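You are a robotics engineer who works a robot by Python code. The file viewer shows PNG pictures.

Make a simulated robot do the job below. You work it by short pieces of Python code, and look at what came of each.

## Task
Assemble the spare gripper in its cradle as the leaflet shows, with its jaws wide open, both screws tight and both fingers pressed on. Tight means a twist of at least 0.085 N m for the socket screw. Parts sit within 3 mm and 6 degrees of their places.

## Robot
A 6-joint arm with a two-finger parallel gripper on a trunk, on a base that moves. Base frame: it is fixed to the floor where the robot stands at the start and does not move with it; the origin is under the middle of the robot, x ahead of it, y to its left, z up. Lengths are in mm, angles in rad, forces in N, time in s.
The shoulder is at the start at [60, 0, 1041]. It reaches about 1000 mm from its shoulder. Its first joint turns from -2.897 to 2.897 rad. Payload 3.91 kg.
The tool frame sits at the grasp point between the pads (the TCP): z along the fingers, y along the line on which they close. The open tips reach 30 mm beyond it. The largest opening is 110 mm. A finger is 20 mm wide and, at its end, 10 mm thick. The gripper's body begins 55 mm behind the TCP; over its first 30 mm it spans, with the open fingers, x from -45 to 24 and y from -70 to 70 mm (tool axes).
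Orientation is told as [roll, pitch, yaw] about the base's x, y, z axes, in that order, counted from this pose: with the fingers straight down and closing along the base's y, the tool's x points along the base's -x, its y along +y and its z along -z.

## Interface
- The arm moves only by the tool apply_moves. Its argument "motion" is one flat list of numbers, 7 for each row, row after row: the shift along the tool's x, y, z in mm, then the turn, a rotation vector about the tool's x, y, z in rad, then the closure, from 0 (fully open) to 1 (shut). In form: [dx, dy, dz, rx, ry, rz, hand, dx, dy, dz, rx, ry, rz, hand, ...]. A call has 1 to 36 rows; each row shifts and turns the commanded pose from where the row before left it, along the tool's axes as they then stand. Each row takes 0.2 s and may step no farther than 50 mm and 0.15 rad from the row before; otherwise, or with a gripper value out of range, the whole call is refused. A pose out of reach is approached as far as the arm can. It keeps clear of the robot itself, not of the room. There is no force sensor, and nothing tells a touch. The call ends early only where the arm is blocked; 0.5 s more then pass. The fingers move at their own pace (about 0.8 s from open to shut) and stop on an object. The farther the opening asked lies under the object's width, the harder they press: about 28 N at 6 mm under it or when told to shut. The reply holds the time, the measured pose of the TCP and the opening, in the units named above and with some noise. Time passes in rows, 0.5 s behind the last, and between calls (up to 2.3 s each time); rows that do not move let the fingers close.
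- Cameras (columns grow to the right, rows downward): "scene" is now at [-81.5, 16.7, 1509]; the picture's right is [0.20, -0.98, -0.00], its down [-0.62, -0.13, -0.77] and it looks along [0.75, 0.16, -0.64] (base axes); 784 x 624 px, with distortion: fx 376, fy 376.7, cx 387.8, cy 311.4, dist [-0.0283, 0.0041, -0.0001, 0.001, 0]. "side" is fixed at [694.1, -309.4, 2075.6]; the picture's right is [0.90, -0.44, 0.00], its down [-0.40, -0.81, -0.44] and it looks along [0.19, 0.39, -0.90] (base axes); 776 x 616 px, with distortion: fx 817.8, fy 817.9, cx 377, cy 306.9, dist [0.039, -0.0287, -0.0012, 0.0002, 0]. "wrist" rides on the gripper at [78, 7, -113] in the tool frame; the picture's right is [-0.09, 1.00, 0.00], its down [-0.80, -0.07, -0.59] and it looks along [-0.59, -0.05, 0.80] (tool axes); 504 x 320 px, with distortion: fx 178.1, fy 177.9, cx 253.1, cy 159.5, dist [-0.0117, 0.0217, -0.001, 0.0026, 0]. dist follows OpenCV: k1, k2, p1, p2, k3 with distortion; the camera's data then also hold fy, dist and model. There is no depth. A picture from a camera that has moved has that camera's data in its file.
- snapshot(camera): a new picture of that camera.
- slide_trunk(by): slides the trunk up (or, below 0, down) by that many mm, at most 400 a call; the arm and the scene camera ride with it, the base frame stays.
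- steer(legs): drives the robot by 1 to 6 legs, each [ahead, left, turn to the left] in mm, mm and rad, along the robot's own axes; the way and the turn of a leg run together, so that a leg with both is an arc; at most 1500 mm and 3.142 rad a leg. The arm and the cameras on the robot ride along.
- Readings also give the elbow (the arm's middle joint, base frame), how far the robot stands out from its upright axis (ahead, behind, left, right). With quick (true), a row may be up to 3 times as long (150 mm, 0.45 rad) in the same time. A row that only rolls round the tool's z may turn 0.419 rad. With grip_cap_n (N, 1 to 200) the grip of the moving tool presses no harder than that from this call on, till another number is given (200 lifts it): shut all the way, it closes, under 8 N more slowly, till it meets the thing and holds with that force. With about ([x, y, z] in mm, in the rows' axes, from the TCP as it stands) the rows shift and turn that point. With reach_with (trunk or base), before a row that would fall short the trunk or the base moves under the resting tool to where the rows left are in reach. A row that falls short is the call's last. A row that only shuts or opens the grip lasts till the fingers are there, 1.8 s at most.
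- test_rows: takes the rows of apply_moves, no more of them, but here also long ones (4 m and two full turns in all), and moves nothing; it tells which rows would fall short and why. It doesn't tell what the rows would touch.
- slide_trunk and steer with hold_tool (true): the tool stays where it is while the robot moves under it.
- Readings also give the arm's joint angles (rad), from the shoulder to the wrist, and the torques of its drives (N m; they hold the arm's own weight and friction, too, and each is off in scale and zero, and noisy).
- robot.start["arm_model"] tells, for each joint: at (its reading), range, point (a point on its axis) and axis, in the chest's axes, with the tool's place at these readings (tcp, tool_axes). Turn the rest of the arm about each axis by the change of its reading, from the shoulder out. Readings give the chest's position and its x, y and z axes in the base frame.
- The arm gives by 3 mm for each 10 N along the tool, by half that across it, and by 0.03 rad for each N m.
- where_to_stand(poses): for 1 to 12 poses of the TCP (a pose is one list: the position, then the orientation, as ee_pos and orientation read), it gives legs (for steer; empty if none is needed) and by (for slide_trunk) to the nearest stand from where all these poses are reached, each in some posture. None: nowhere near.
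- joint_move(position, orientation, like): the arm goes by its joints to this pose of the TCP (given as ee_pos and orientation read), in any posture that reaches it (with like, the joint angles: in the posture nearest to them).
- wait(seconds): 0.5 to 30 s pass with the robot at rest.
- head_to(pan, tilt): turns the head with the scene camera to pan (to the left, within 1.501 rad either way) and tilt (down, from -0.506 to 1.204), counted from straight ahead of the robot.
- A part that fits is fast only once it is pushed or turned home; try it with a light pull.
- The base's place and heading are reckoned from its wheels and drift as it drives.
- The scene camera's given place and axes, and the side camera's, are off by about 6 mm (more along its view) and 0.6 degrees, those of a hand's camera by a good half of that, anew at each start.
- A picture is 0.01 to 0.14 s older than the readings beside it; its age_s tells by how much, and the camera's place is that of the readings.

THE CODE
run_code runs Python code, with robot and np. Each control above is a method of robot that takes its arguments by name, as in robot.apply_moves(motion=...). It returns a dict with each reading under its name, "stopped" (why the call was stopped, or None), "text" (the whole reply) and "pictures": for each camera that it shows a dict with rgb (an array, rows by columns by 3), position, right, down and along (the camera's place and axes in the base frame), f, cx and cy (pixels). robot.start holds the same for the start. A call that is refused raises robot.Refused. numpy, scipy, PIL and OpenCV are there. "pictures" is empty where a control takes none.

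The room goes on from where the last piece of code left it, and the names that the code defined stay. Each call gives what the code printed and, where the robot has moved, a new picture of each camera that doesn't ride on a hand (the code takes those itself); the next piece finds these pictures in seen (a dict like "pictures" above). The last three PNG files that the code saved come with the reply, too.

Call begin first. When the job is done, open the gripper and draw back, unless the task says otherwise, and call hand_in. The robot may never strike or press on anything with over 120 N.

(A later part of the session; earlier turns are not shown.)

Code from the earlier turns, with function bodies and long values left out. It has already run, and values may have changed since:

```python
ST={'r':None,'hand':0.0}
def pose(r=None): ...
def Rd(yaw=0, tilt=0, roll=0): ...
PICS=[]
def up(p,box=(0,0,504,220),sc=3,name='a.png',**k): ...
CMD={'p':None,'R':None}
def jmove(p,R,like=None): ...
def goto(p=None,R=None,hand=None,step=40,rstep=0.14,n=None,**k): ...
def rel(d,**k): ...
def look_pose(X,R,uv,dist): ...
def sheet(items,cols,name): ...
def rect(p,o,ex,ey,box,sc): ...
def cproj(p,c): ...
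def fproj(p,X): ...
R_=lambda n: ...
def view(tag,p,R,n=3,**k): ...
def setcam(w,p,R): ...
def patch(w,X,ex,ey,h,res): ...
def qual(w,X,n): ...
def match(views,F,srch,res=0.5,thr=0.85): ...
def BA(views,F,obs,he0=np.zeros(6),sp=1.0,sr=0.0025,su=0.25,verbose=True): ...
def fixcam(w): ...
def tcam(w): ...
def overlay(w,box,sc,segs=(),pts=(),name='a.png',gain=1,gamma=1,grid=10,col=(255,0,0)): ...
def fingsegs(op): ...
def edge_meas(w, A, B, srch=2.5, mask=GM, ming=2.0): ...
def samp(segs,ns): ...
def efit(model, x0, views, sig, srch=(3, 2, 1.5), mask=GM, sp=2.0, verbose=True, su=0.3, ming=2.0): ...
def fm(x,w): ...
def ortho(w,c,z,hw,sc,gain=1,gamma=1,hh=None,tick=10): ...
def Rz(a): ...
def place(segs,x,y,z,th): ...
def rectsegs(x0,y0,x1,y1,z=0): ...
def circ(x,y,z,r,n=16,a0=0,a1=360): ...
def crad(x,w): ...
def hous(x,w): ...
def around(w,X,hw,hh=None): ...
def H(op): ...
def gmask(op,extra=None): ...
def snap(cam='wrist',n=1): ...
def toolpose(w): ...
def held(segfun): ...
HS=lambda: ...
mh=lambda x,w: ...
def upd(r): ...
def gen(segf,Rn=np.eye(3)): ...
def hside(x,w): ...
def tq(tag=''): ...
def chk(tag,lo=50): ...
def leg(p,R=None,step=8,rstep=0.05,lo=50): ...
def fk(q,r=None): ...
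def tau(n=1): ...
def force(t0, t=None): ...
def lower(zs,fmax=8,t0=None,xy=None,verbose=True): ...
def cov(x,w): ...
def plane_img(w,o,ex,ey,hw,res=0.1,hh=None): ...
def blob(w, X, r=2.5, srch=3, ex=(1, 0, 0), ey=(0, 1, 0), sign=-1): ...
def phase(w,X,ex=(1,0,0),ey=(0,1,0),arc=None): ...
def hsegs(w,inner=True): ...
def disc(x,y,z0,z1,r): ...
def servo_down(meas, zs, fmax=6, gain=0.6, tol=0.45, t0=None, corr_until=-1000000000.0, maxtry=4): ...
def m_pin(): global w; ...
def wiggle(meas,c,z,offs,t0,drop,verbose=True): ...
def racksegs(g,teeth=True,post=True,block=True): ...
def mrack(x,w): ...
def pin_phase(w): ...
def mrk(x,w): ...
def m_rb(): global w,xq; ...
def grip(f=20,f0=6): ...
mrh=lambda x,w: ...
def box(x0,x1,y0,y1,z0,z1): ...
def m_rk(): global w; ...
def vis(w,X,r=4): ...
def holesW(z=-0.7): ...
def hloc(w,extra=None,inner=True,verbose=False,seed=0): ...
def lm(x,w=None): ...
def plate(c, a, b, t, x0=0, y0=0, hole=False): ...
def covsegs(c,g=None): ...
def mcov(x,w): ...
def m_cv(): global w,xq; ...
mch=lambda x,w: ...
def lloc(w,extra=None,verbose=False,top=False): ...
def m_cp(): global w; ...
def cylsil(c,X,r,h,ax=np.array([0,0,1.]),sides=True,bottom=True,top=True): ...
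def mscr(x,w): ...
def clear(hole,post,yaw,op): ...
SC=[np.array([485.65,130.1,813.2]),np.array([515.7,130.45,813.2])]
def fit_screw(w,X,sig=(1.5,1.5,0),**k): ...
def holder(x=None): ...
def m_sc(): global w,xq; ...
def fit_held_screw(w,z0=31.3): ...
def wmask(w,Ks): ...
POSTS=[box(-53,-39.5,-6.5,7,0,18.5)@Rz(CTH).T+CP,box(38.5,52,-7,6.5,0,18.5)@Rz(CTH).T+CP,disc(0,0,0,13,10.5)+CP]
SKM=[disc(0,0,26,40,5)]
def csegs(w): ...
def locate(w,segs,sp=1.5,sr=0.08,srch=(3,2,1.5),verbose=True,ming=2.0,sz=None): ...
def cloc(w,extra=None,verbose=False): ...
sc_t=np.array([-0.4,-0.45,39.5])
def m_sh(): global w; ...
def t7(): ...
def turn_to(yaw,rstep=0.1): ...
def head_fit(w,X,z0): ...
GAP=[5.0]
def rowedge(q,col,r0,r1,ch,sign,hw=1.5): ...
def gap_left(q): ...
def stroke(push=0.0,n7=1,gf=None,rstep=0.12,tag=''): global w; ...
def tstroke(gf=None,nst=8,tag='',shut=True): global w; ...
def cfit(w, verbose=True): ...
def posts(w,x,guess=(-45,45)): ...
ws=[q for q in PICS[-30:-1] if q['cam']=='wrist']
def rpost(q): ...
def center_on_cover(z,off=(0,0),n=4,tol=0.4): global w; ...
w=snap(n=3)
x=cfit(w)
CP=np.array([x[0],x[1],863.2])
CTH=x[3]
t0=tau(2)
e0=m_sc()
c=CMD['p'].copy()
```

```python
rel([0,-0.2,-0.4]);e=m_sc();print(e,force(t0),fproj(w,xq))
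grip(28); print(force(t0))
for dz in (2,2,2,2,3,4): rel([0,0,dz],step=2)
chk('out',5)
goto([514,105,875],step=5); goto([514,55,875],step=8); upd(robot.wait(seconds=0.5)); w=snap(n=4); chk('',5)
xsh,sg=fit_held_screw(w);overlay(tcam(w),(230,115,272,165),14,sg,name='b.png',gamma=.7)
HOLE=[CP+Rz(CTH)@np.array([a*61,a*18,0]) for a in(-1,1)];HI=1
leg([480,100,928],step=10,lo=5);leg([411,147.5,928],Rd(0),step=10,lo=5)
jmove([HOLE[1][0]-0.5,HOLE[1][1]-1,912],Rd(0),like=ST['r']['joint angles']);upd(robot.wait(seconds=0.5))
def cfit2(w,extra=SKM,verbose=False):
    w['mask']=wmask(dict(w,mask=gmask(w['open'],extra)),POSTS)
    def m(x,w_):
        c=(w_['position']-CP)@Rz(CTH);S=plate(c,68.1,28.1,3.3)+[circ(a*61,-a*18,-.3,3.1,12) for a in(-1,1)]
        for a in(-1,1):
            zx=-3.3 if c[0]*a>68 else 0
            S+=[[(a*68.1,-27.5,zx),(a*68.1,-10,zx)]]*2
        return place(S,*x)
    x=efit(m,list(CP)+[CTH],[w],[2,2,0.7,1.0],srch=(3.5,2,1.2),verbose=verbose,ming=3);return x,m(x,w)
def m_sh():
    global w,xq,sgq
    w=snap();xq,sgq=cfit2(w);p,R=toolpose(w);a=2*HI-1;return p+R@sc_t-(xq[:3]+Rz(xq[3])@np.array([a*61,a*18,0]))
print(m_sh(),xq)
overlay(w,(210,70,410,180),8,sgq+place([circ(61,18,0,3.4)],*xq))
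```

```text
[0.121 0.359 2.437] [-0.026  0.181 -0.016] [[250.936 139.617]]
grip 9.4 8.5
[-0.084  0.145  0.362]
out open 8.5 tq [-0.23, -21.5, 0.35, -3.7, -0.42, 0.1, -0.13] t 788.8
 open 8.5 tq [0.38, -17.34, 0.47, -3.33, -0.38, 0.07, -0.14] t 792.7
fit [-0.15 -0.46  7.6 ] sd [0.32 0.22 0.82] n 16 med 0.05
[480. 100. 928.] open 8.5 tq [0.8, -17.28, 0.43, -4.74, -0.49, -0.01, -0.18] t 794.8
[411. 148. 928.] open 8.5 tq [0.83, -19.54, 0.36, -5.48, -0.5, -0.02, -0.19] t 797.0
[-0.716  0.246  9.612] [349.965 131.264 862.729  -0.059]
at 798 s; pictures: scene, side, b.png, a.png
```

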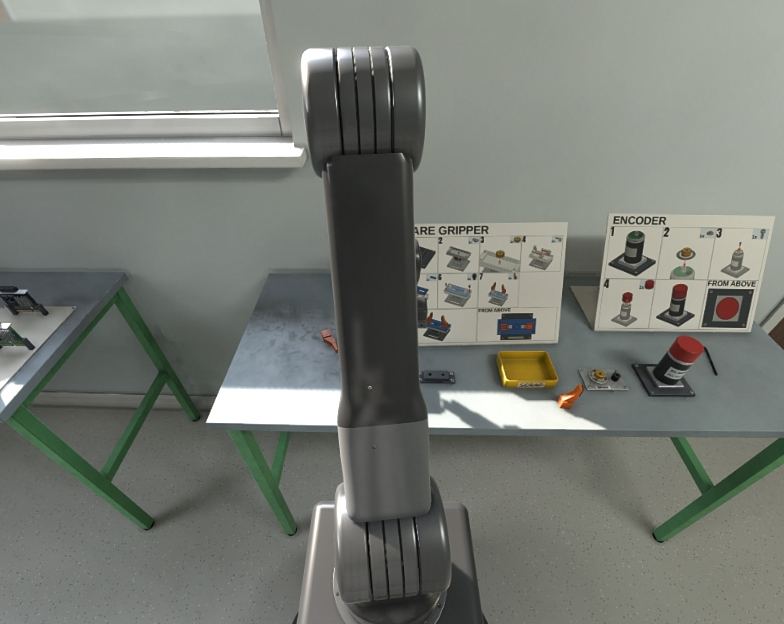

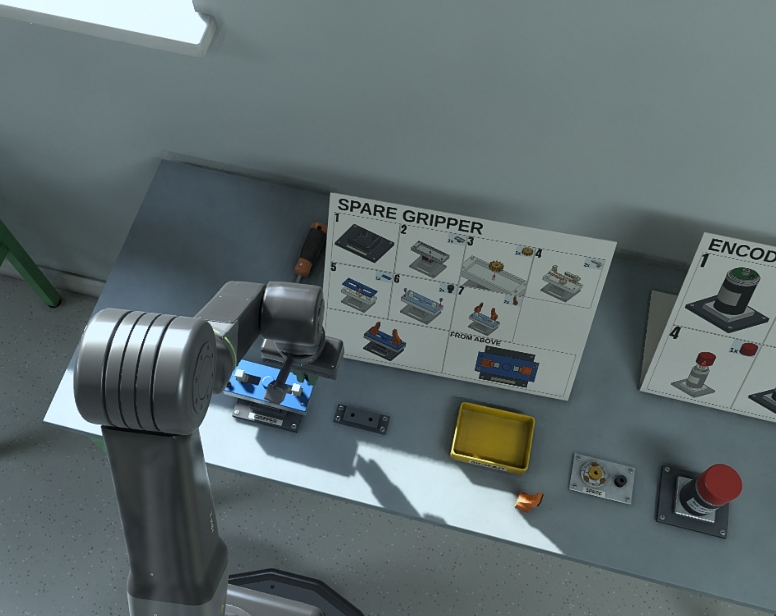

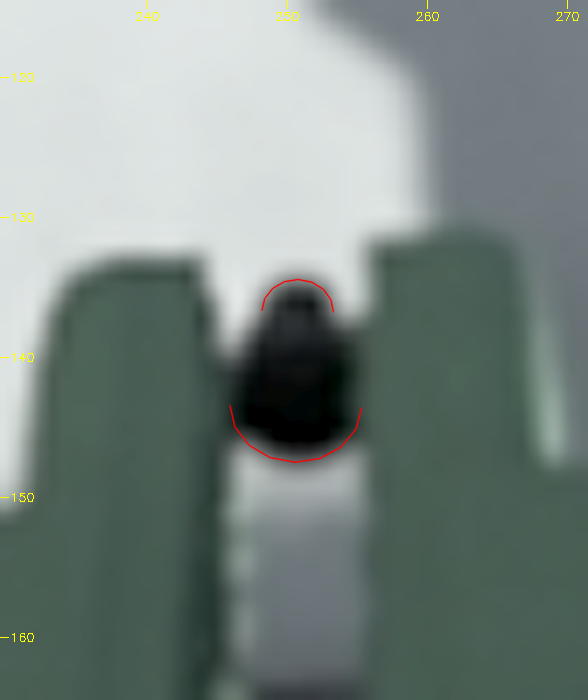

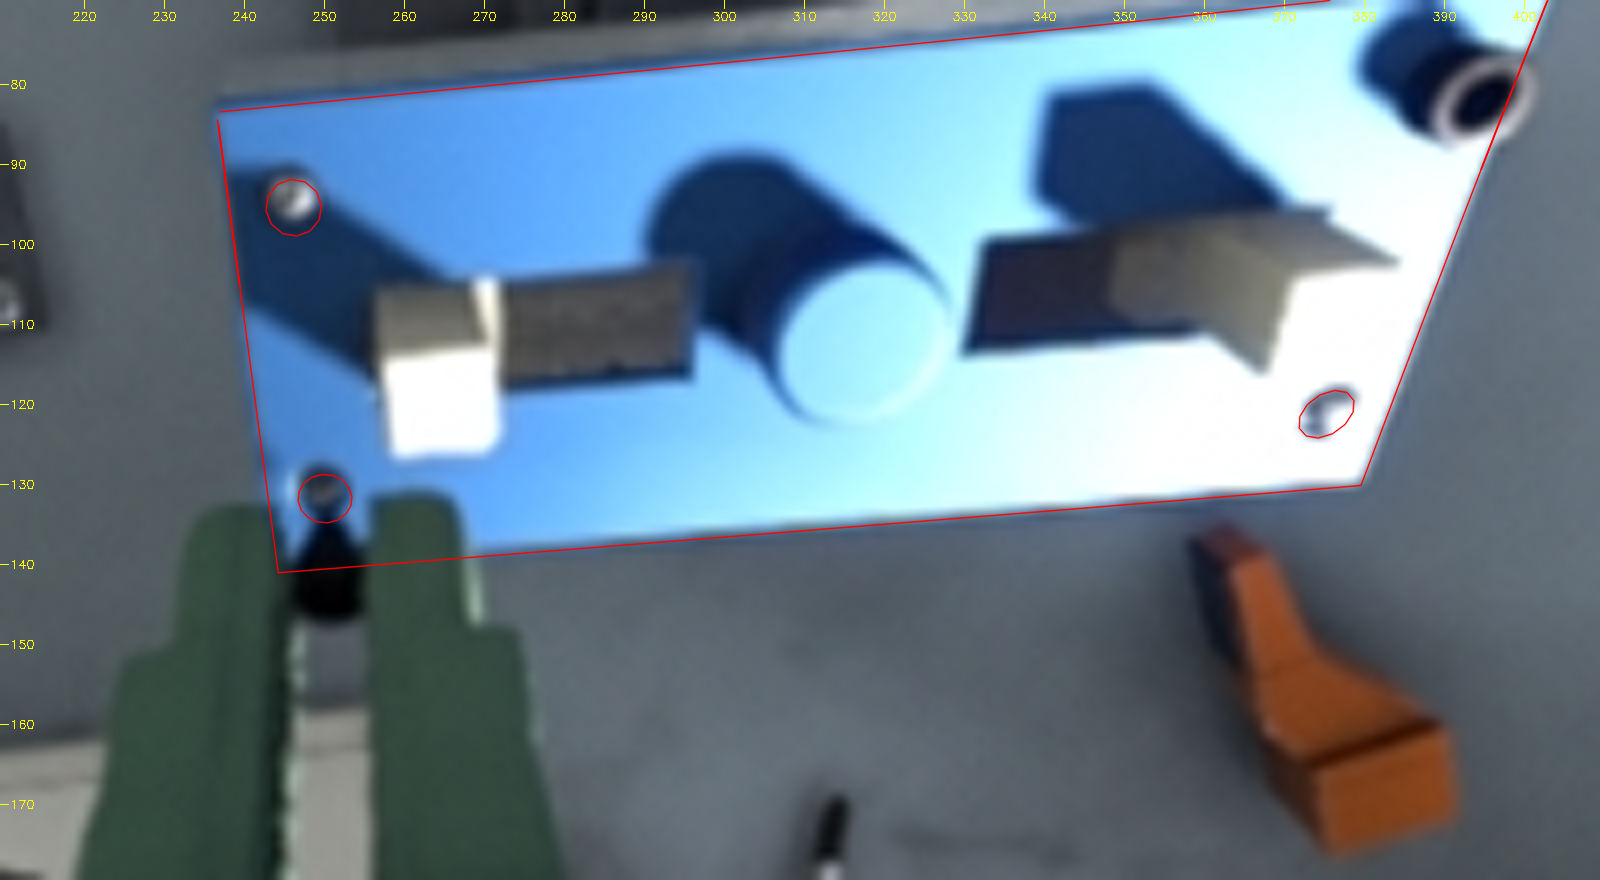

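```python
TF=[0.3]
def cfit2(w,extra=SKM,verbose=False):
    w['mask']=wmask(dict(w,mask=gmask(w['open'],extra)),POSTS)
    def m(x,w_):
        c=(w_['position']-CP)@Rz(CTH);S=plate(c,68.1,28.1,TF[0])+[circ(a*61,-a*18,-.3,3.1,12) for a in(-1,1)]*2
        for a in(-1,1):
            zx=-TF[0] if c[0]*a>68 else 0
            S+=[[(a*68.1,-27.5,zx),(a*68.1,-10,zx)]]*2
        return place(S,*x)
    x=efit(m,list(CP)+[CTH],[w],[2,2,0.7,1.0],srch=(3,1.8,1.2),verbose=verbose,ming=3);return x,m(x,w)
sc_t=np.array([-0.1,-0.45,39.5])
print(m_sh(),xq)
overlay(w,(210,60,410,180),8,sgq+place([circ(61,18,0,3.4)],*xq))
```

```text
[-0.7    0.56   9.613] [349.926 130.731 862.729  -0.134]
at 798 s; pictures: a.png
```

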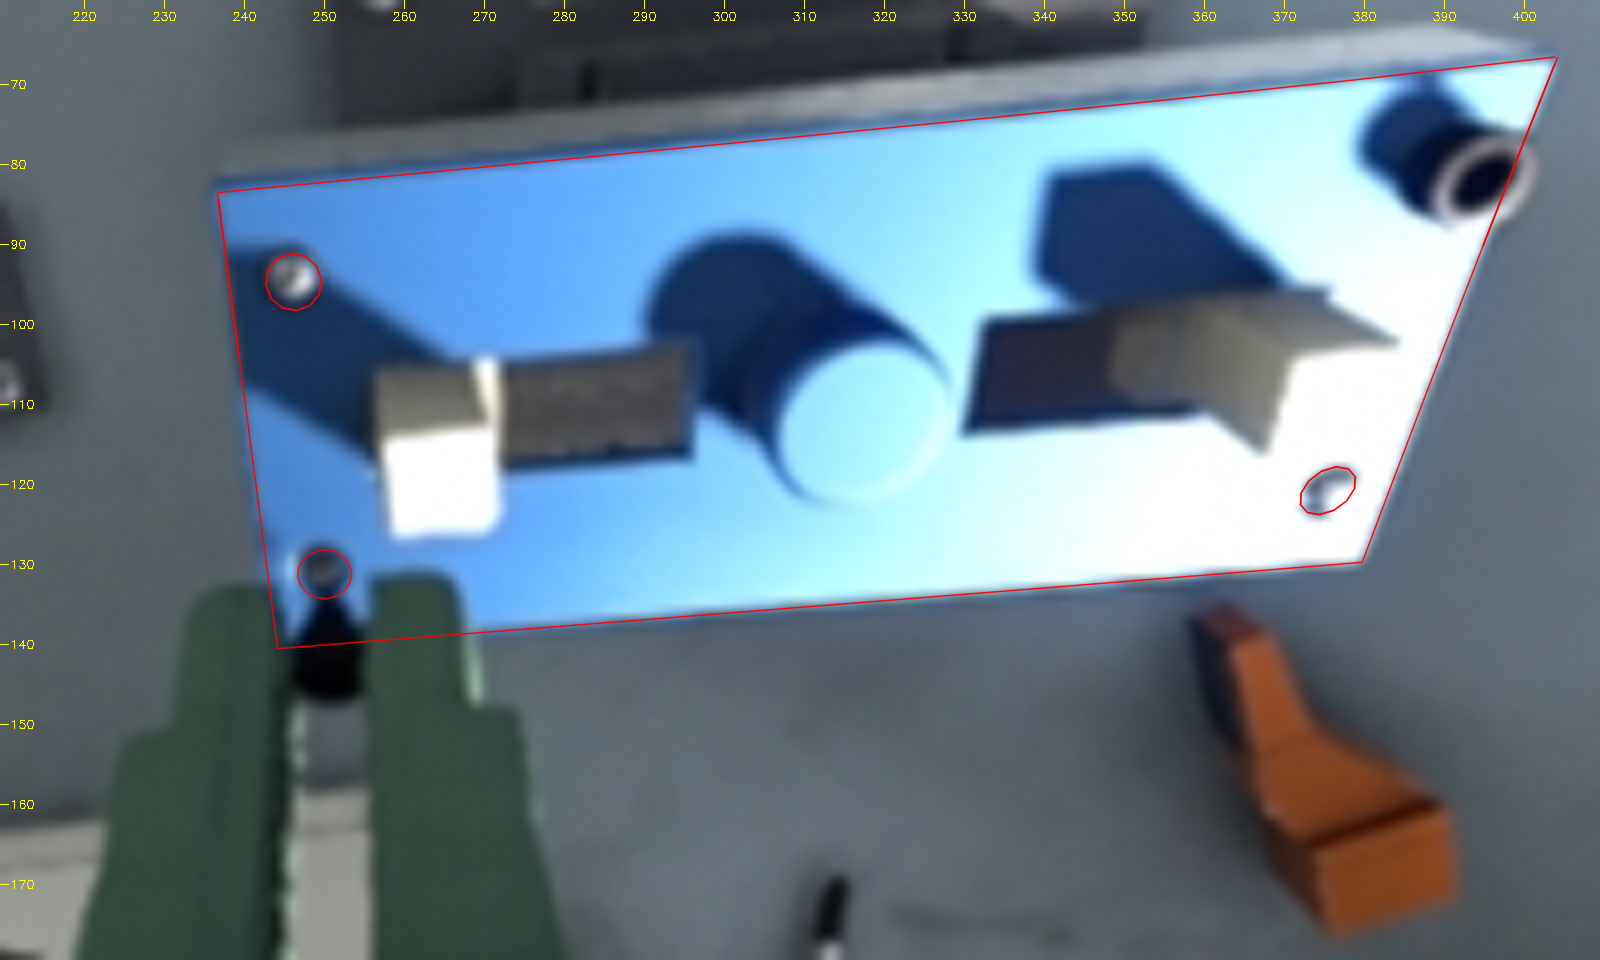

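```python
sc_t=np.array([-0.55,-0.45,39.5])
goto([CMD['p'][0]+0.6,CMD['p'][1]-0.9,908],step=3);t0=tau(2)
servo_down(m_sh,np.arange(906,892,-1.),t0=t0,corr_until=-2,fmax=3.0,maxtry=3)
overlay(w,(210,90,310,170),10,sgq+place([circ(61,18,0,3.4)],*xq))
```

```text
cmd [411.3 146.3 906. ] e [0.02 0.3  3.74] F [-0.1  0.1  0.2] op 8.5 k 0
cmd [411.3 146.1 905. ] e [0.04 0.22 2.86] F [-0.1  0.   0.5] op 8.5 k 0
cmd [410.8 145.6 904. ] e [-0.75 -0.92  1.49] F [ 0.3  0.3 -0.7] op 8.5 k 3
cmd [411.3 146.2 903. ] e [ 0.49 -0.    0.44] F [-0.2  0.3 -0.3] op 8.5 k 0
cmd [411.  146.2 902. ] e [0.55 0.1  0.41] F [ 0.1  0.4 -1. ] op 8.5 k 0
cmd [410.6 146.1 901. ] e [-0.34 -0.05 -1.1 ] F [0.7 0.3 0.1] op 8.5 k 0
cmd [410.8 146.1 900. ] e [ 0.1  -1.16 -2.34] F [ 0.4  1.2 -0.9] op 8.5 k 0
cmd [410.8 146.1 899. ] e [ 0.33 -0.8  -3.23] F [ 0.3 -0.2 -0.9] op 8.5 k 0
cmd [410.8 146.1 898. ] e [ 0.27 -0.73 -3.26] F [ 0.5 -0.2  3. ] op 8.5 k 0
cmd [410.8 146.1 897. ] e [ 0.38 -0.61 -3.77] F [ 1.3 -0.2  7.5] op 8.5 k 0
at 805 s; pictures: scene, side, a.png
```

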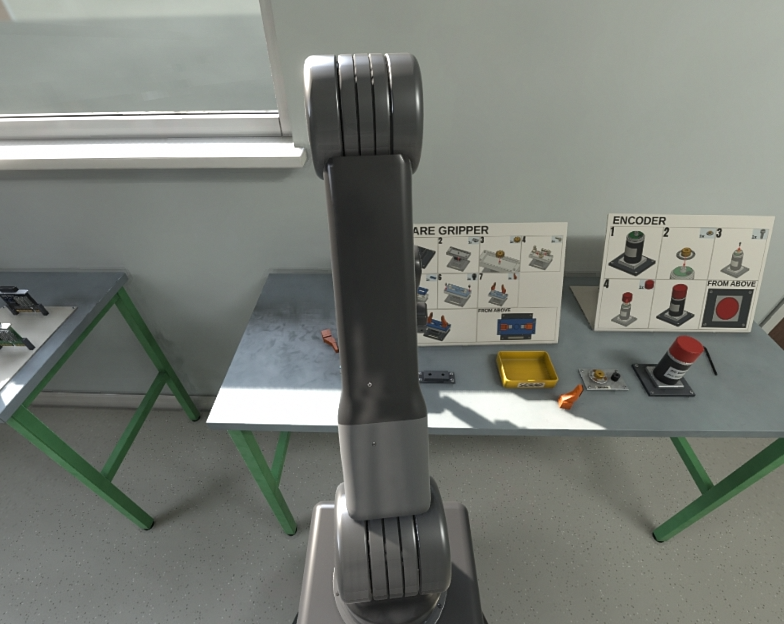

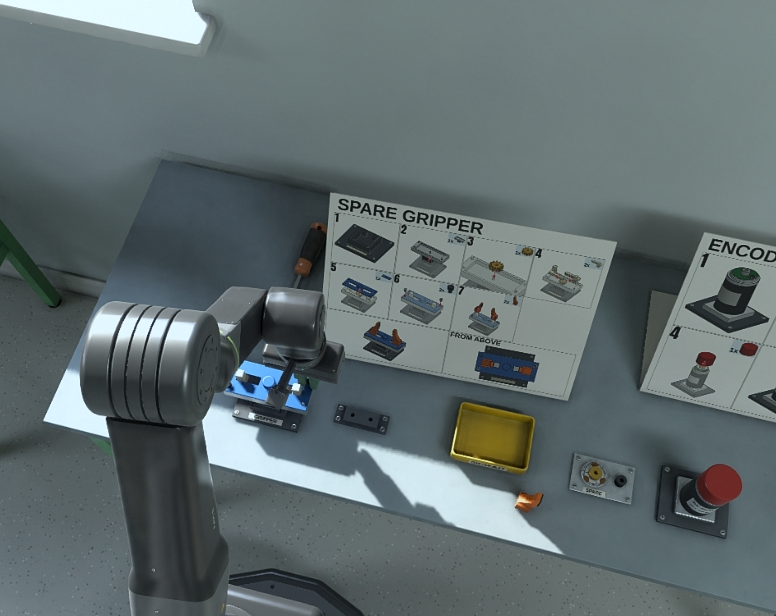

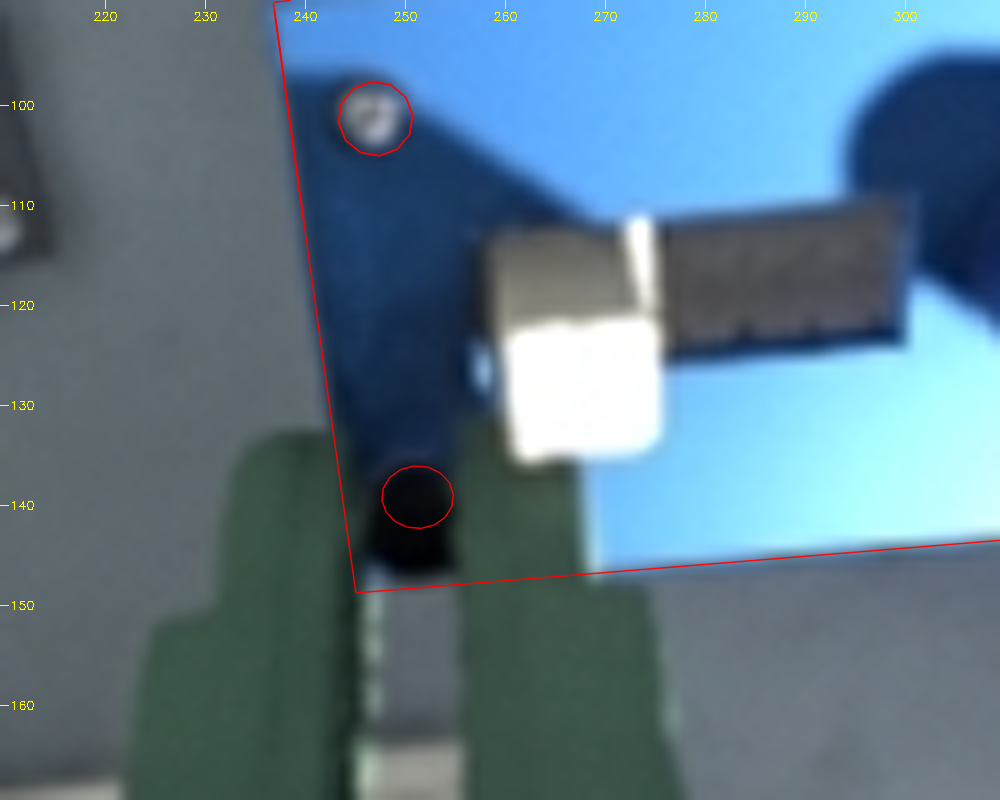

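```python
goto([410.6,146.4,897.8],step=3)
for y in (-15,-30,-45,-60,-72):
    turn_to(y);print(y,force(t0).round(1),'t7',t7(),ST['r']['opening'],pose()[0].round(1))
goto([410.6,146.4,897.0],step=3);print(force(t0));goto([410.6,146.4,898.3],step=3);print(force(t0))
Y0,Y1=-4,-70
goto(hand=H(15)); upd(robot.wait(seconds=0.5)); turn_to(-35,0.2); goto([410.6,146.5,895.0],step=2); turn_to(Y0,0.2)
def gap_right(q):
    xq,sg=cfit2(q);X=xq[:3]+Rz(xq[3])@np.array([61,17.6,0]);x,sg=head_fit(q,X,X[2]+GAP[0]);GAP[0]=x[2]-X[2];p,R=toolpose(q)
    print('   tool-hole',(p+R@np.array([0,-.3,30])-X).round(1),'posts',posts(q,xq,(46,)));return (round(GAP[0],2),)
GAP=[4.3]
for i in range(4): stroke(push=0.8,gf=gap_right,tag=i)
goto(hand=H(15)); turn_to(Y0,0.3);w=snap(n=3);print(gap_right(w));up(w,box=(215,100,295,170),sc=12,gamma=.8)
```

```text
-15 [0.7 0.4 4.4] t7 -0.17 8.5 [411.2 146.8 898.9]
-30 [0.  0.7 4.2] t7 -0.14 8.5 [411.5 147.2 898.7]
-45 [0.7 1.2 0.9] t7 -0.12 8.5 [411.1 147.2 898.8]
-60 [0.7 0.4 4.3] t7 -0.14 8.5 [411.3 146.9 898.5]
-72 [3.4 0.6 4.5] t7 -0.13 8.5 [410.8 146.9 898.7]
[2.912 2.258 4.124]
[ 3.315  1.577 -0.101]
   tool-hole [ 0.3 -0.5  1.4] posts [array([45.52, -0.77])]
0 gap 3.95 z 895.2 op 8.4 8.4 F [0.5 0.5 1.2] [ 0.3  0.8 -1.7] t7 -0.11 -> -0.13
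   tool-hole [ 0.8 -1.2  2.2] posts [array([45.35, -0.81])]
1 gap 3.53 z 895.7 op 8.7 8.4 F [0.7 0.4 2. ] [0.6 0.6 1.7] t7 -0.15 -> -0.17
   tool-hole [-0.4 -0.8  2.4] posts [array([45.04, -0.72])]
2 gap 3.2 z 894.8 op 8.7 8.6 F [0.4 0.  3. ] [-0.2  0.1 -0.2] t7 -0.11 -> -0.14
   tool-hole [-0.8 -0.8  1.1] posts [array([45.09, -0.69])]
3 gap 2.94 z 894.4 op 9.0 8.5 F [1.1 0.6 0.7] [ 0.8  0.3 -2. ] t7 -0.11 -> -0.21
   tool-hole [-0.6 -0.8  1.9] posts [array([44.96, -0.67])]
(np.float64(3.12),)
at 840 s; pictures: scene, side, a.png
```

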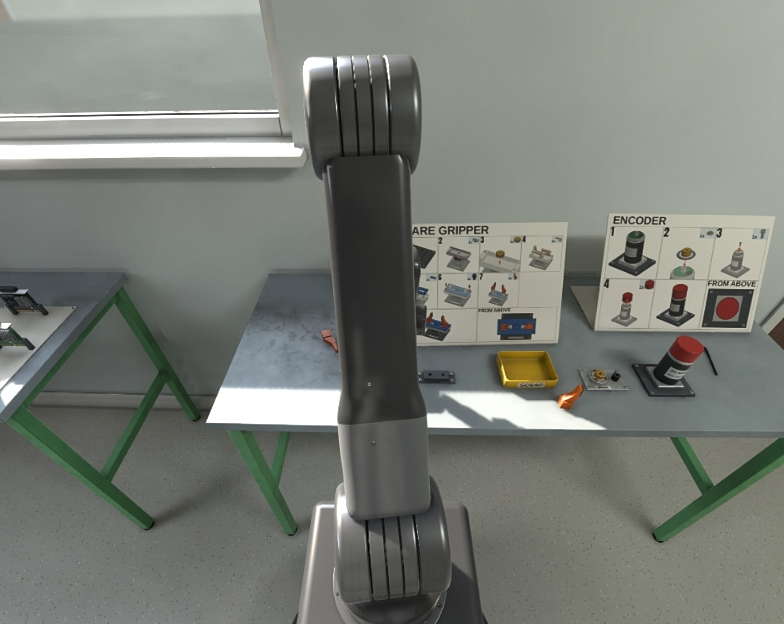

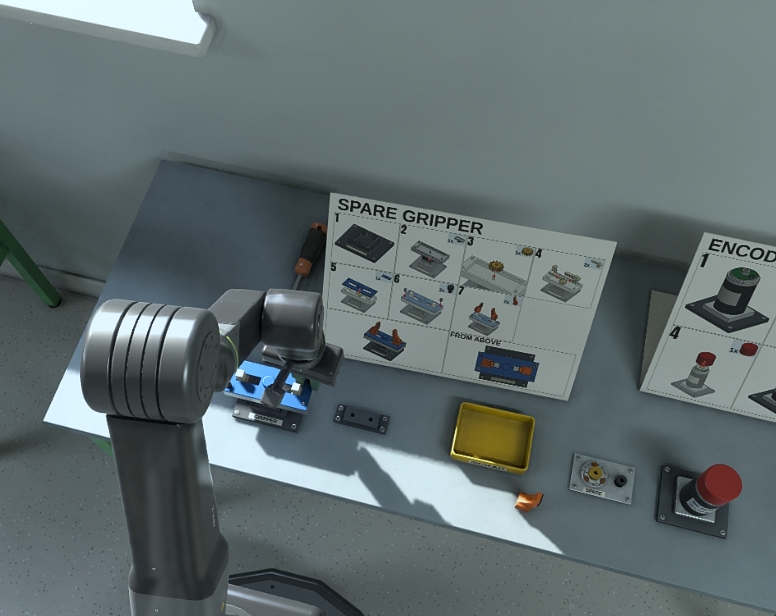

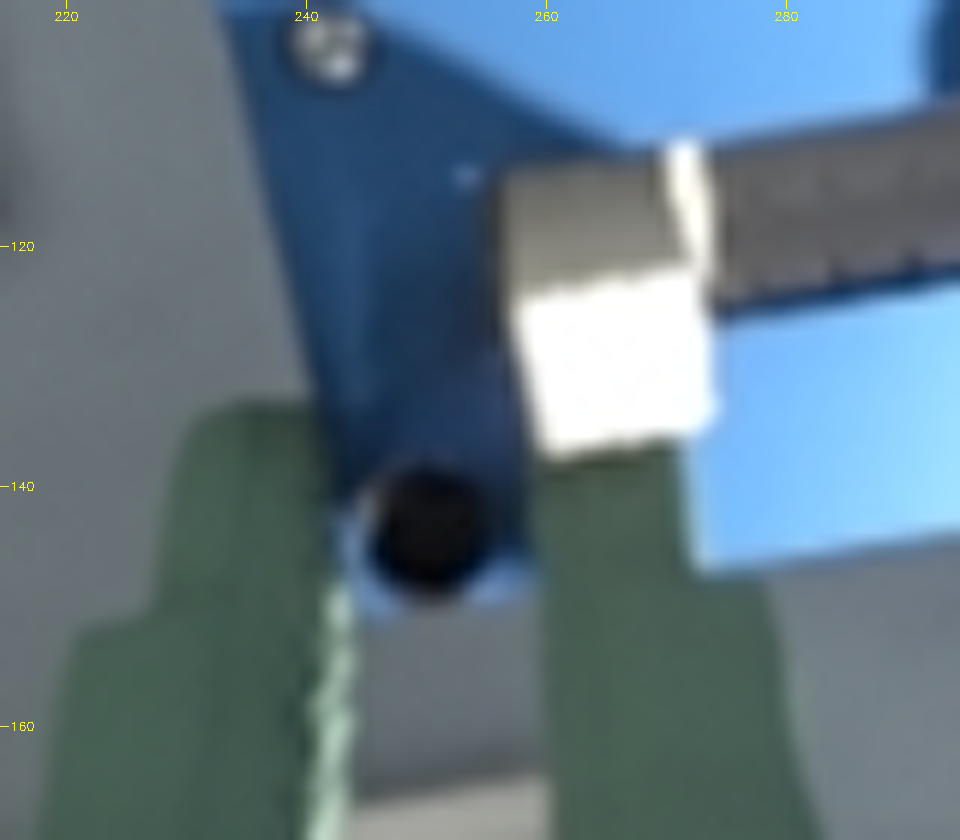

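```python
import inspect
goto([410.8,147.2,894.3],step=3)
for i in range(6):
    stroke(gf=gap_right,tag=i)
goto(hand=H(15)); turn_to(Y0,0.3)
w=snap(n=2);print(gap_right(w))
from PIL import Image
Image.fromarray(w['rgb']).resize((1512,960),Image.BICUBIC).save('a.png')
```

```text
tool-hole [ 0.3 -0.2  1.4] posts [array([44.9 , -0.74])]
0 gap 3.13 z 895.4 op 8.9 8.7 F [-0.2  0.4 -0.7] [ 1.4 -0.2  0.8] t7 -0.14 -> -0.16
   tool-hole [-0.4 -0.   1. ] posts [array([44.85, -0.96])]
1 gap 2.78 z 894.5 op 8.8 8.7 F [-0.2  1.3  1.9] [0.8 0.4 1.2] t7 -0.19 -> -0.18
   tool-hole [ 0.3 -0.7  1.1] posts [array([44.73, -0.66])]
2 gap 2.73 z 893.9 op 8.4 8.4 F [0.7 1.3 1.4] [ 0.6 -1.5  1.1] t7 -0.13 -> -0.22
   tool-hole [ 1.  -1.4  1.3] posts [array([44.73, -0.83])]
3 gap 2.6 z 894.6 op 8.7 8.7 F [-0.2  0.6  1.3] [0.7 0.3 2. ] t7 -0.1 -> -0.12
   tool-hole [-0.3 -1.7  1.3] posts [array([44.48, -0.86])]
4 gap 2.14 z 895.5 op 8.9 8.8 F [0.4 1.  1.4] [-3.   0.   1.6] t7 -0.18 -> -0.08
   tool-hole [1.  0.3 0.9] posts [array([44.6 , -0.89])]
5 gap 1.82 z 893.9 op 9.1 9.1 F [-0.2  0.7  1.6] [ 0.7 -0.5  1.2] t7 -0.14 -> -0.18
   tool-hole [ 0.7 -0.7  1.2] posts [array([44.26, -1.02])]
(np.float64(1.8),)
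at 873 s; pictures: scene, side, a.png
```

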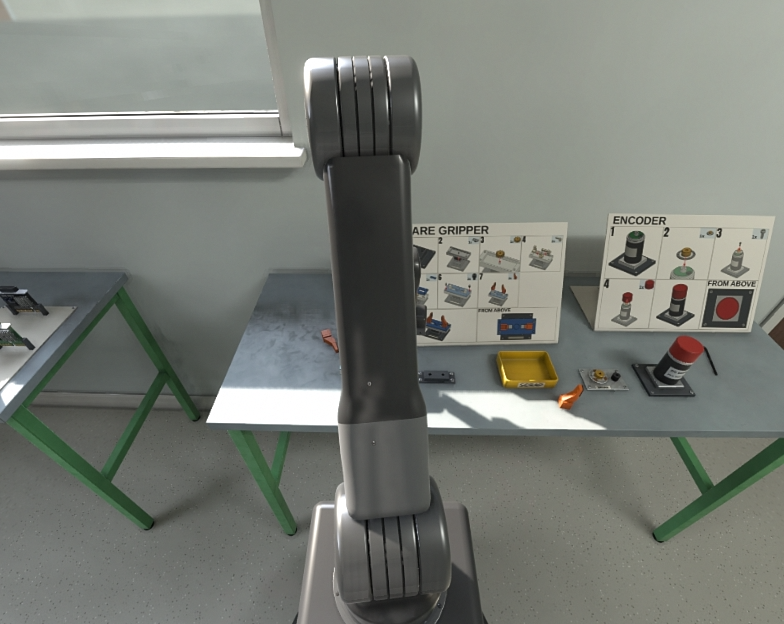

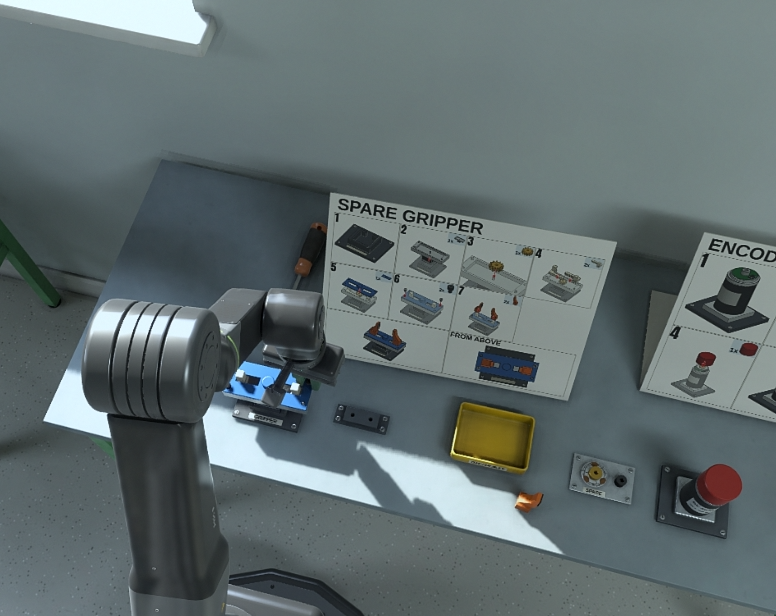

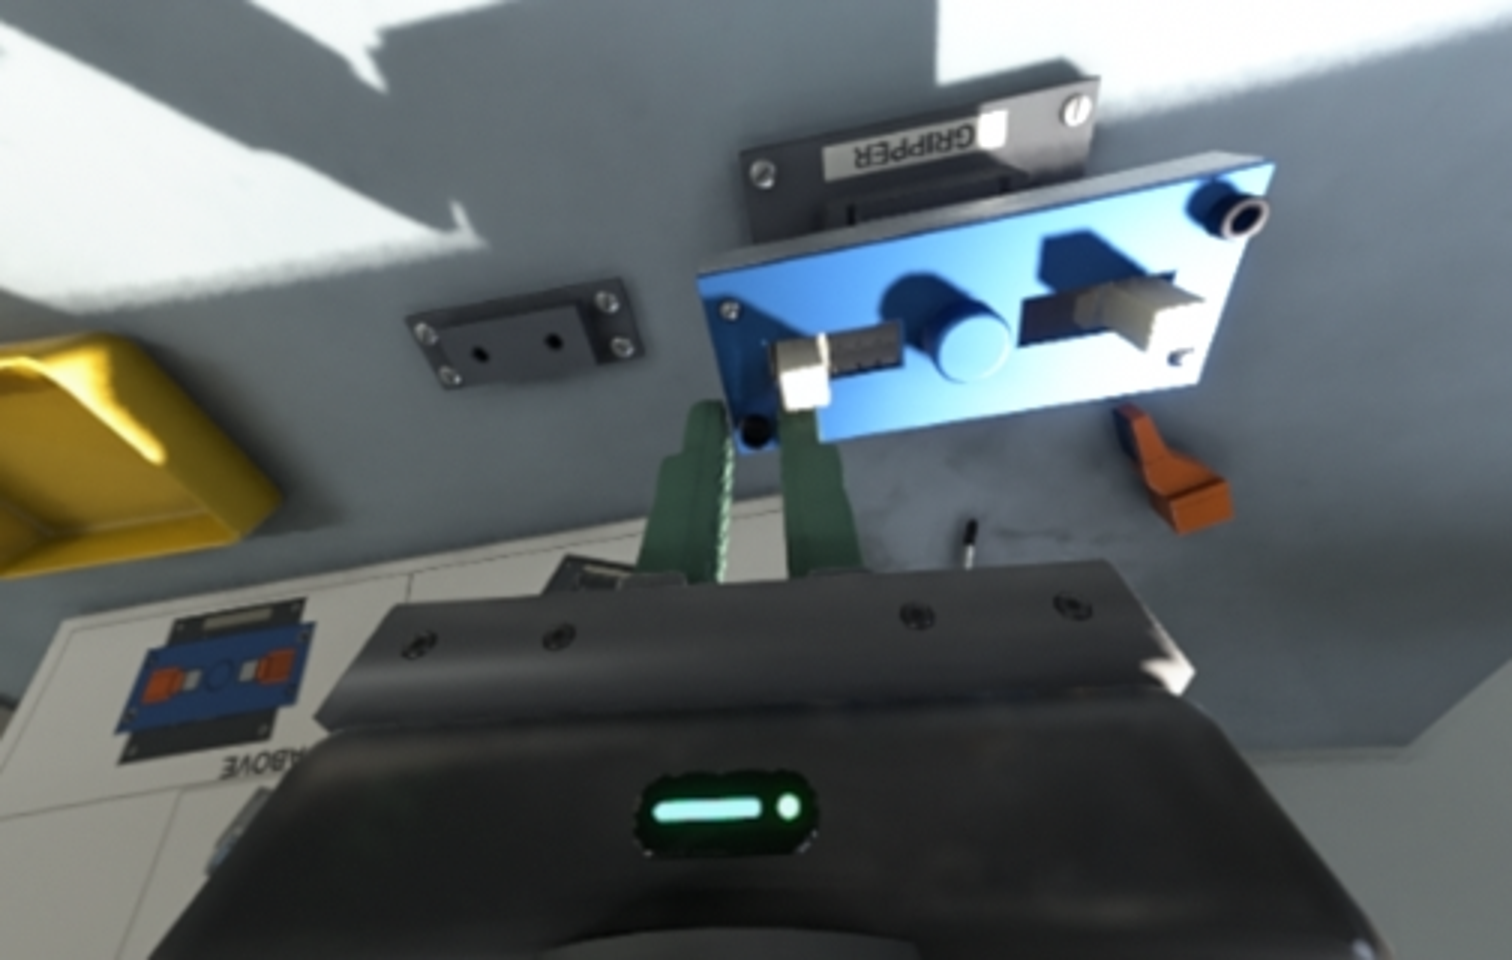

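```python
goto([410.8,147.9,894.0],step=3)
for i in range(8):
    stroke(gf=gap_right,tag=i)
goto(hand=H(15)); turn_to(Y0,0.3)
w=snap(n=2);print(gap_right(w))
```

```text
tool-hole [ 0.7 -0.7  1.2] posts [array([44.31, -0.91])]
0 gap 1.85 z 894.6 op 9.0 9.0 F [-0.3 -0.6  1.1] [-2.3  0.   0.9] t7 -0.15 -> -0.12
   tool-hole [1.3 0.  1.4] posts [array([44.23, -0.79])]
1 gap 1.72 z 895.6 op 9.3 9.3 F [0.4 1.  1.2] [ 3.  -1.9  1.4] t7 -0.16 -> -0.15
   tool-hole [ 0.4 -0.5  1.4] posts [array([43.86, -1.09])]
2 gap 1.28 z 895.5 op 9.0 8.9 F [0.8 1.  0.4] [0.6 0.7 1.3] t7 -0.12 -> -0.19
   tool-hole [0.5 0.7 1.2] posts [array([44.04, -0.6 ])]
3 gap 1.0 z 895.2 op 8.4 8.4 F [-0.3  0.3  0.7] [0.1 0.6 0.9] t7 -0.11 -> -0.16
   tool-hole [0.6 1.1 1.1] posts [array([43.87, -0.78])]
4 gap 1.03 z 894.8 op 8.3 8.3 F [0.2 1.1 1. ] [3.4 0.7 1. ] t7 -0.09 -> -0.17
   tool-hole [-0.3  0.8  1.1] posts [array([43.53, -0.86])]
5 gap 0.75 z 894.7 op 8.6 8.5 F [3.4 1.7 4.9] [ 1.2 -0.9  3.9] t7 -0.2 -> -0.12
   tool-hole [0.2 2.1 1.2] posts [array([43.32, -0.74])]
6 gap 1.03 z 893.9 op 9.1 8.4 F [0.9 2.1 0.6] [ 2.5 -0.2  1.8] t7 -0.15 -> -0.13
   tool-hole [0.7 1.5 1. ] posts [array([43.56, -0.77])]
7 gap 0.48 z 893.0 op 8.7 8.9 F [0.3 1.7 0.9] [3.8 0.8 1.7] t7 -0.2 -> -0.16
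   tool-hole [1.2 0.8 1.5] posts [array([42.96, -0.82])]
(np.float64(0.39),)
at 915 s; pictures: scene, side
```

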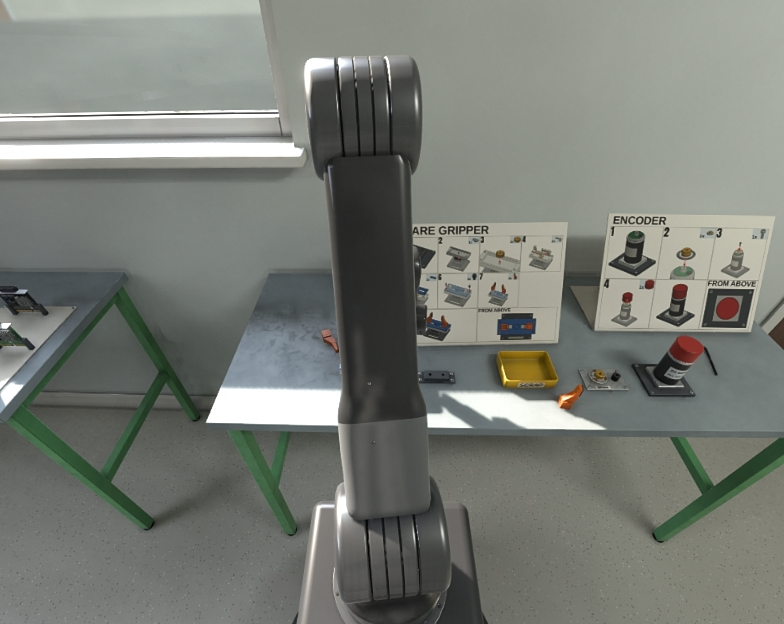

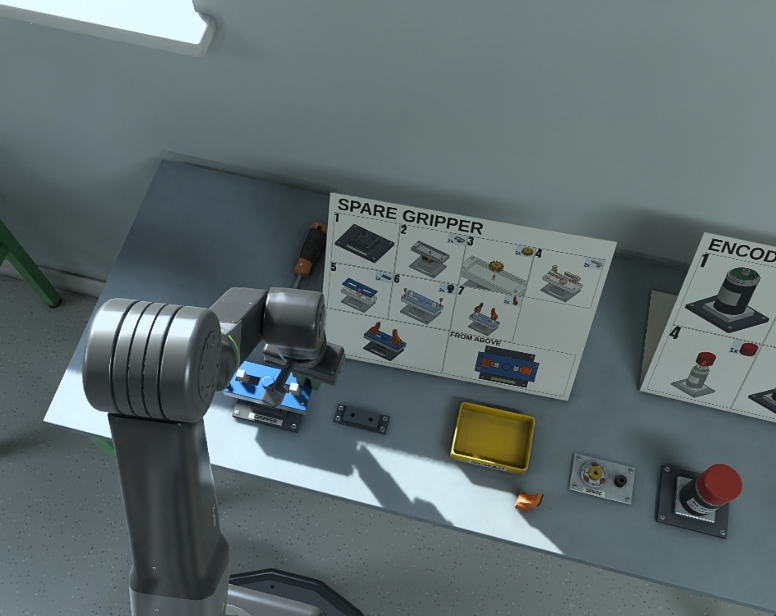

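```python
goto([410.3,147.2,894.0],step=3)
for i in range(4):
    tstroke(gf=gap_right,tag=i)
goto(hand=H(15)); turn_to(Y0,0.3)
w=snap(n=2);print(gap_right(w))
```

```text
tool-hole [ 1.1 -0.3  1.2] posts [array([42.96, -0.81])]
0 gap 0.48 op 8.9 8.5 F [-0.   1.   1.5] t7 -0.14 -> [-0.12 -0.12 -0.1  -0.13 -0.19 -0.13 -0.17 -0.18] mean -0.142 rest -0.153
   tool-hole [-0.2 -1.1  1.2] posts [array([42.9 , -0.81])]
1 gap 0.14 op 8.9 8.3 F [0.7 1.  1.5] t7 -0.17 -> [-0.22 -0.14 -0.19 -0.2  -0.17 -0.22 -0.14 -0.12] mean -0.175 rest -0.122
   tool-hole [-0.1  0.5  1. ] posts [array([42.92, -0.92])]
2 gap 0.11 op 8.9 8.1 F [0.7 0.6 1.4] t7 -0.2 -> [-0.15 -0.21 -0.12 -0.21 -0.09 -0.18 -0.16 -0.17] mean -0.161 rest -0.152
   tool-hole [-0.4 -0.3  1.3] posts [array([42.95, -0.69])]
3 gap 0.08 op 8.7 8.5 F [0.8 0.  4.5] t7 -0.12 -> [-0.17 -0.19 -0.18 -0.11 -0.14 -0.18 -0.03 -0.08] mean -0.135 rest -0.135
   tool-hole [ 0.2 -0.5  1.2] posts [array([47.19, -0.84])]
(np.float64(-0.06),)
at 959 s; pictures: scene, side
```

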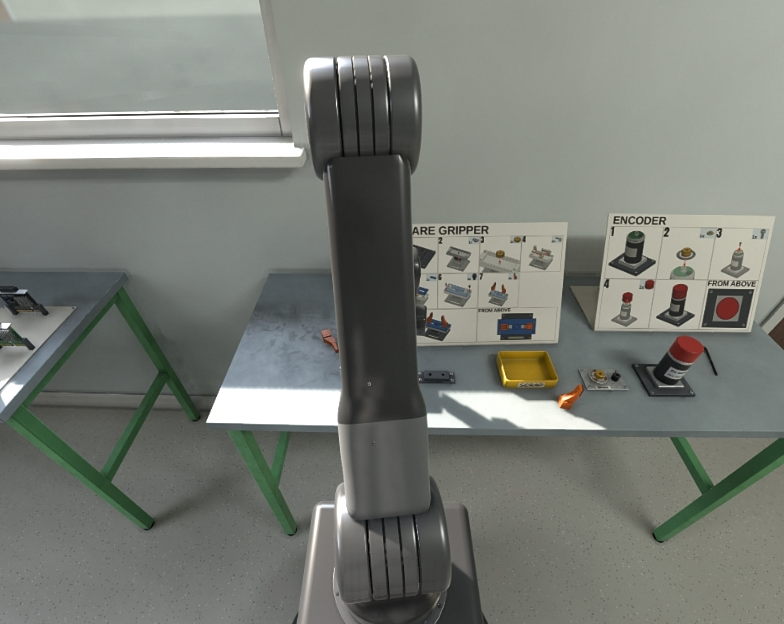

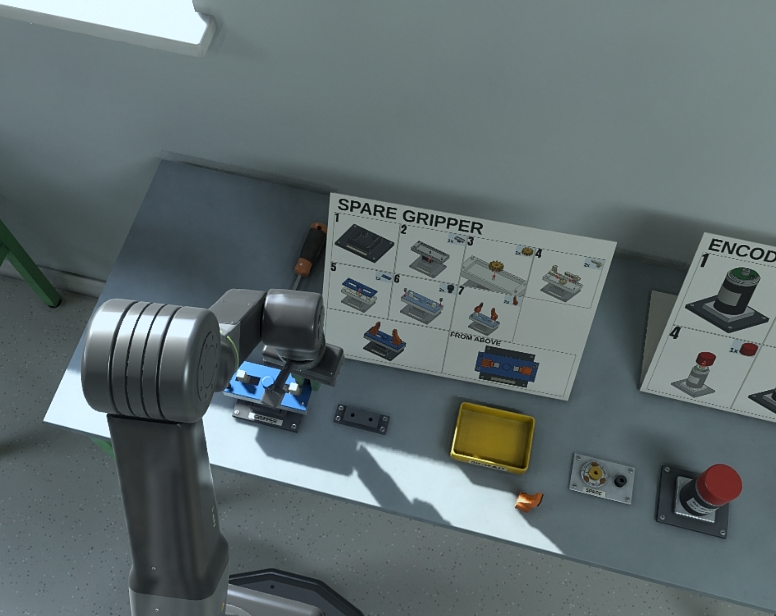

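```python
for i in range(2):
    tstroke(gf=gap_right,tag=i)
goto(hand=H(15)); turn_to(Y0,0.3)
w=snap(n=2);print(gap_right(w))
Image.fromarray(w['rgb']).resize((1512,960),Image.BICUBIC).save('a.png')
```

```text
tool-hole [ 0.2 -0.6  1.2] posts [array([47.07, -0.96])]
0 gap -0.07 op 8.1 9.0 F [0.6 0.9 1.3] t7 -0.1 -> [-0.09 -0.09 -0.12 -0.12 -0.09 -0.16 -0.06 -0.05] mean -0.098 rest -0.13
   tool-hole [ 0.2 -1.5  1.2] posts [array([42.45, -1.08])]
1 gap -0.38 op 8.7 8.8 F [3.  0.5 1.2] t7 -0.14 -> [-0.07 -0.14 -0.12 -0.14  0.06 -0.09 -0.06 -0.08] mean -0.08 rest -0.072
   tool-hole [0.2 1.5 0.6] posts [array([47.75, -0.97])]
(np.float64(-0.48),)
at 981 s; pictures: scene, side, a.png
```

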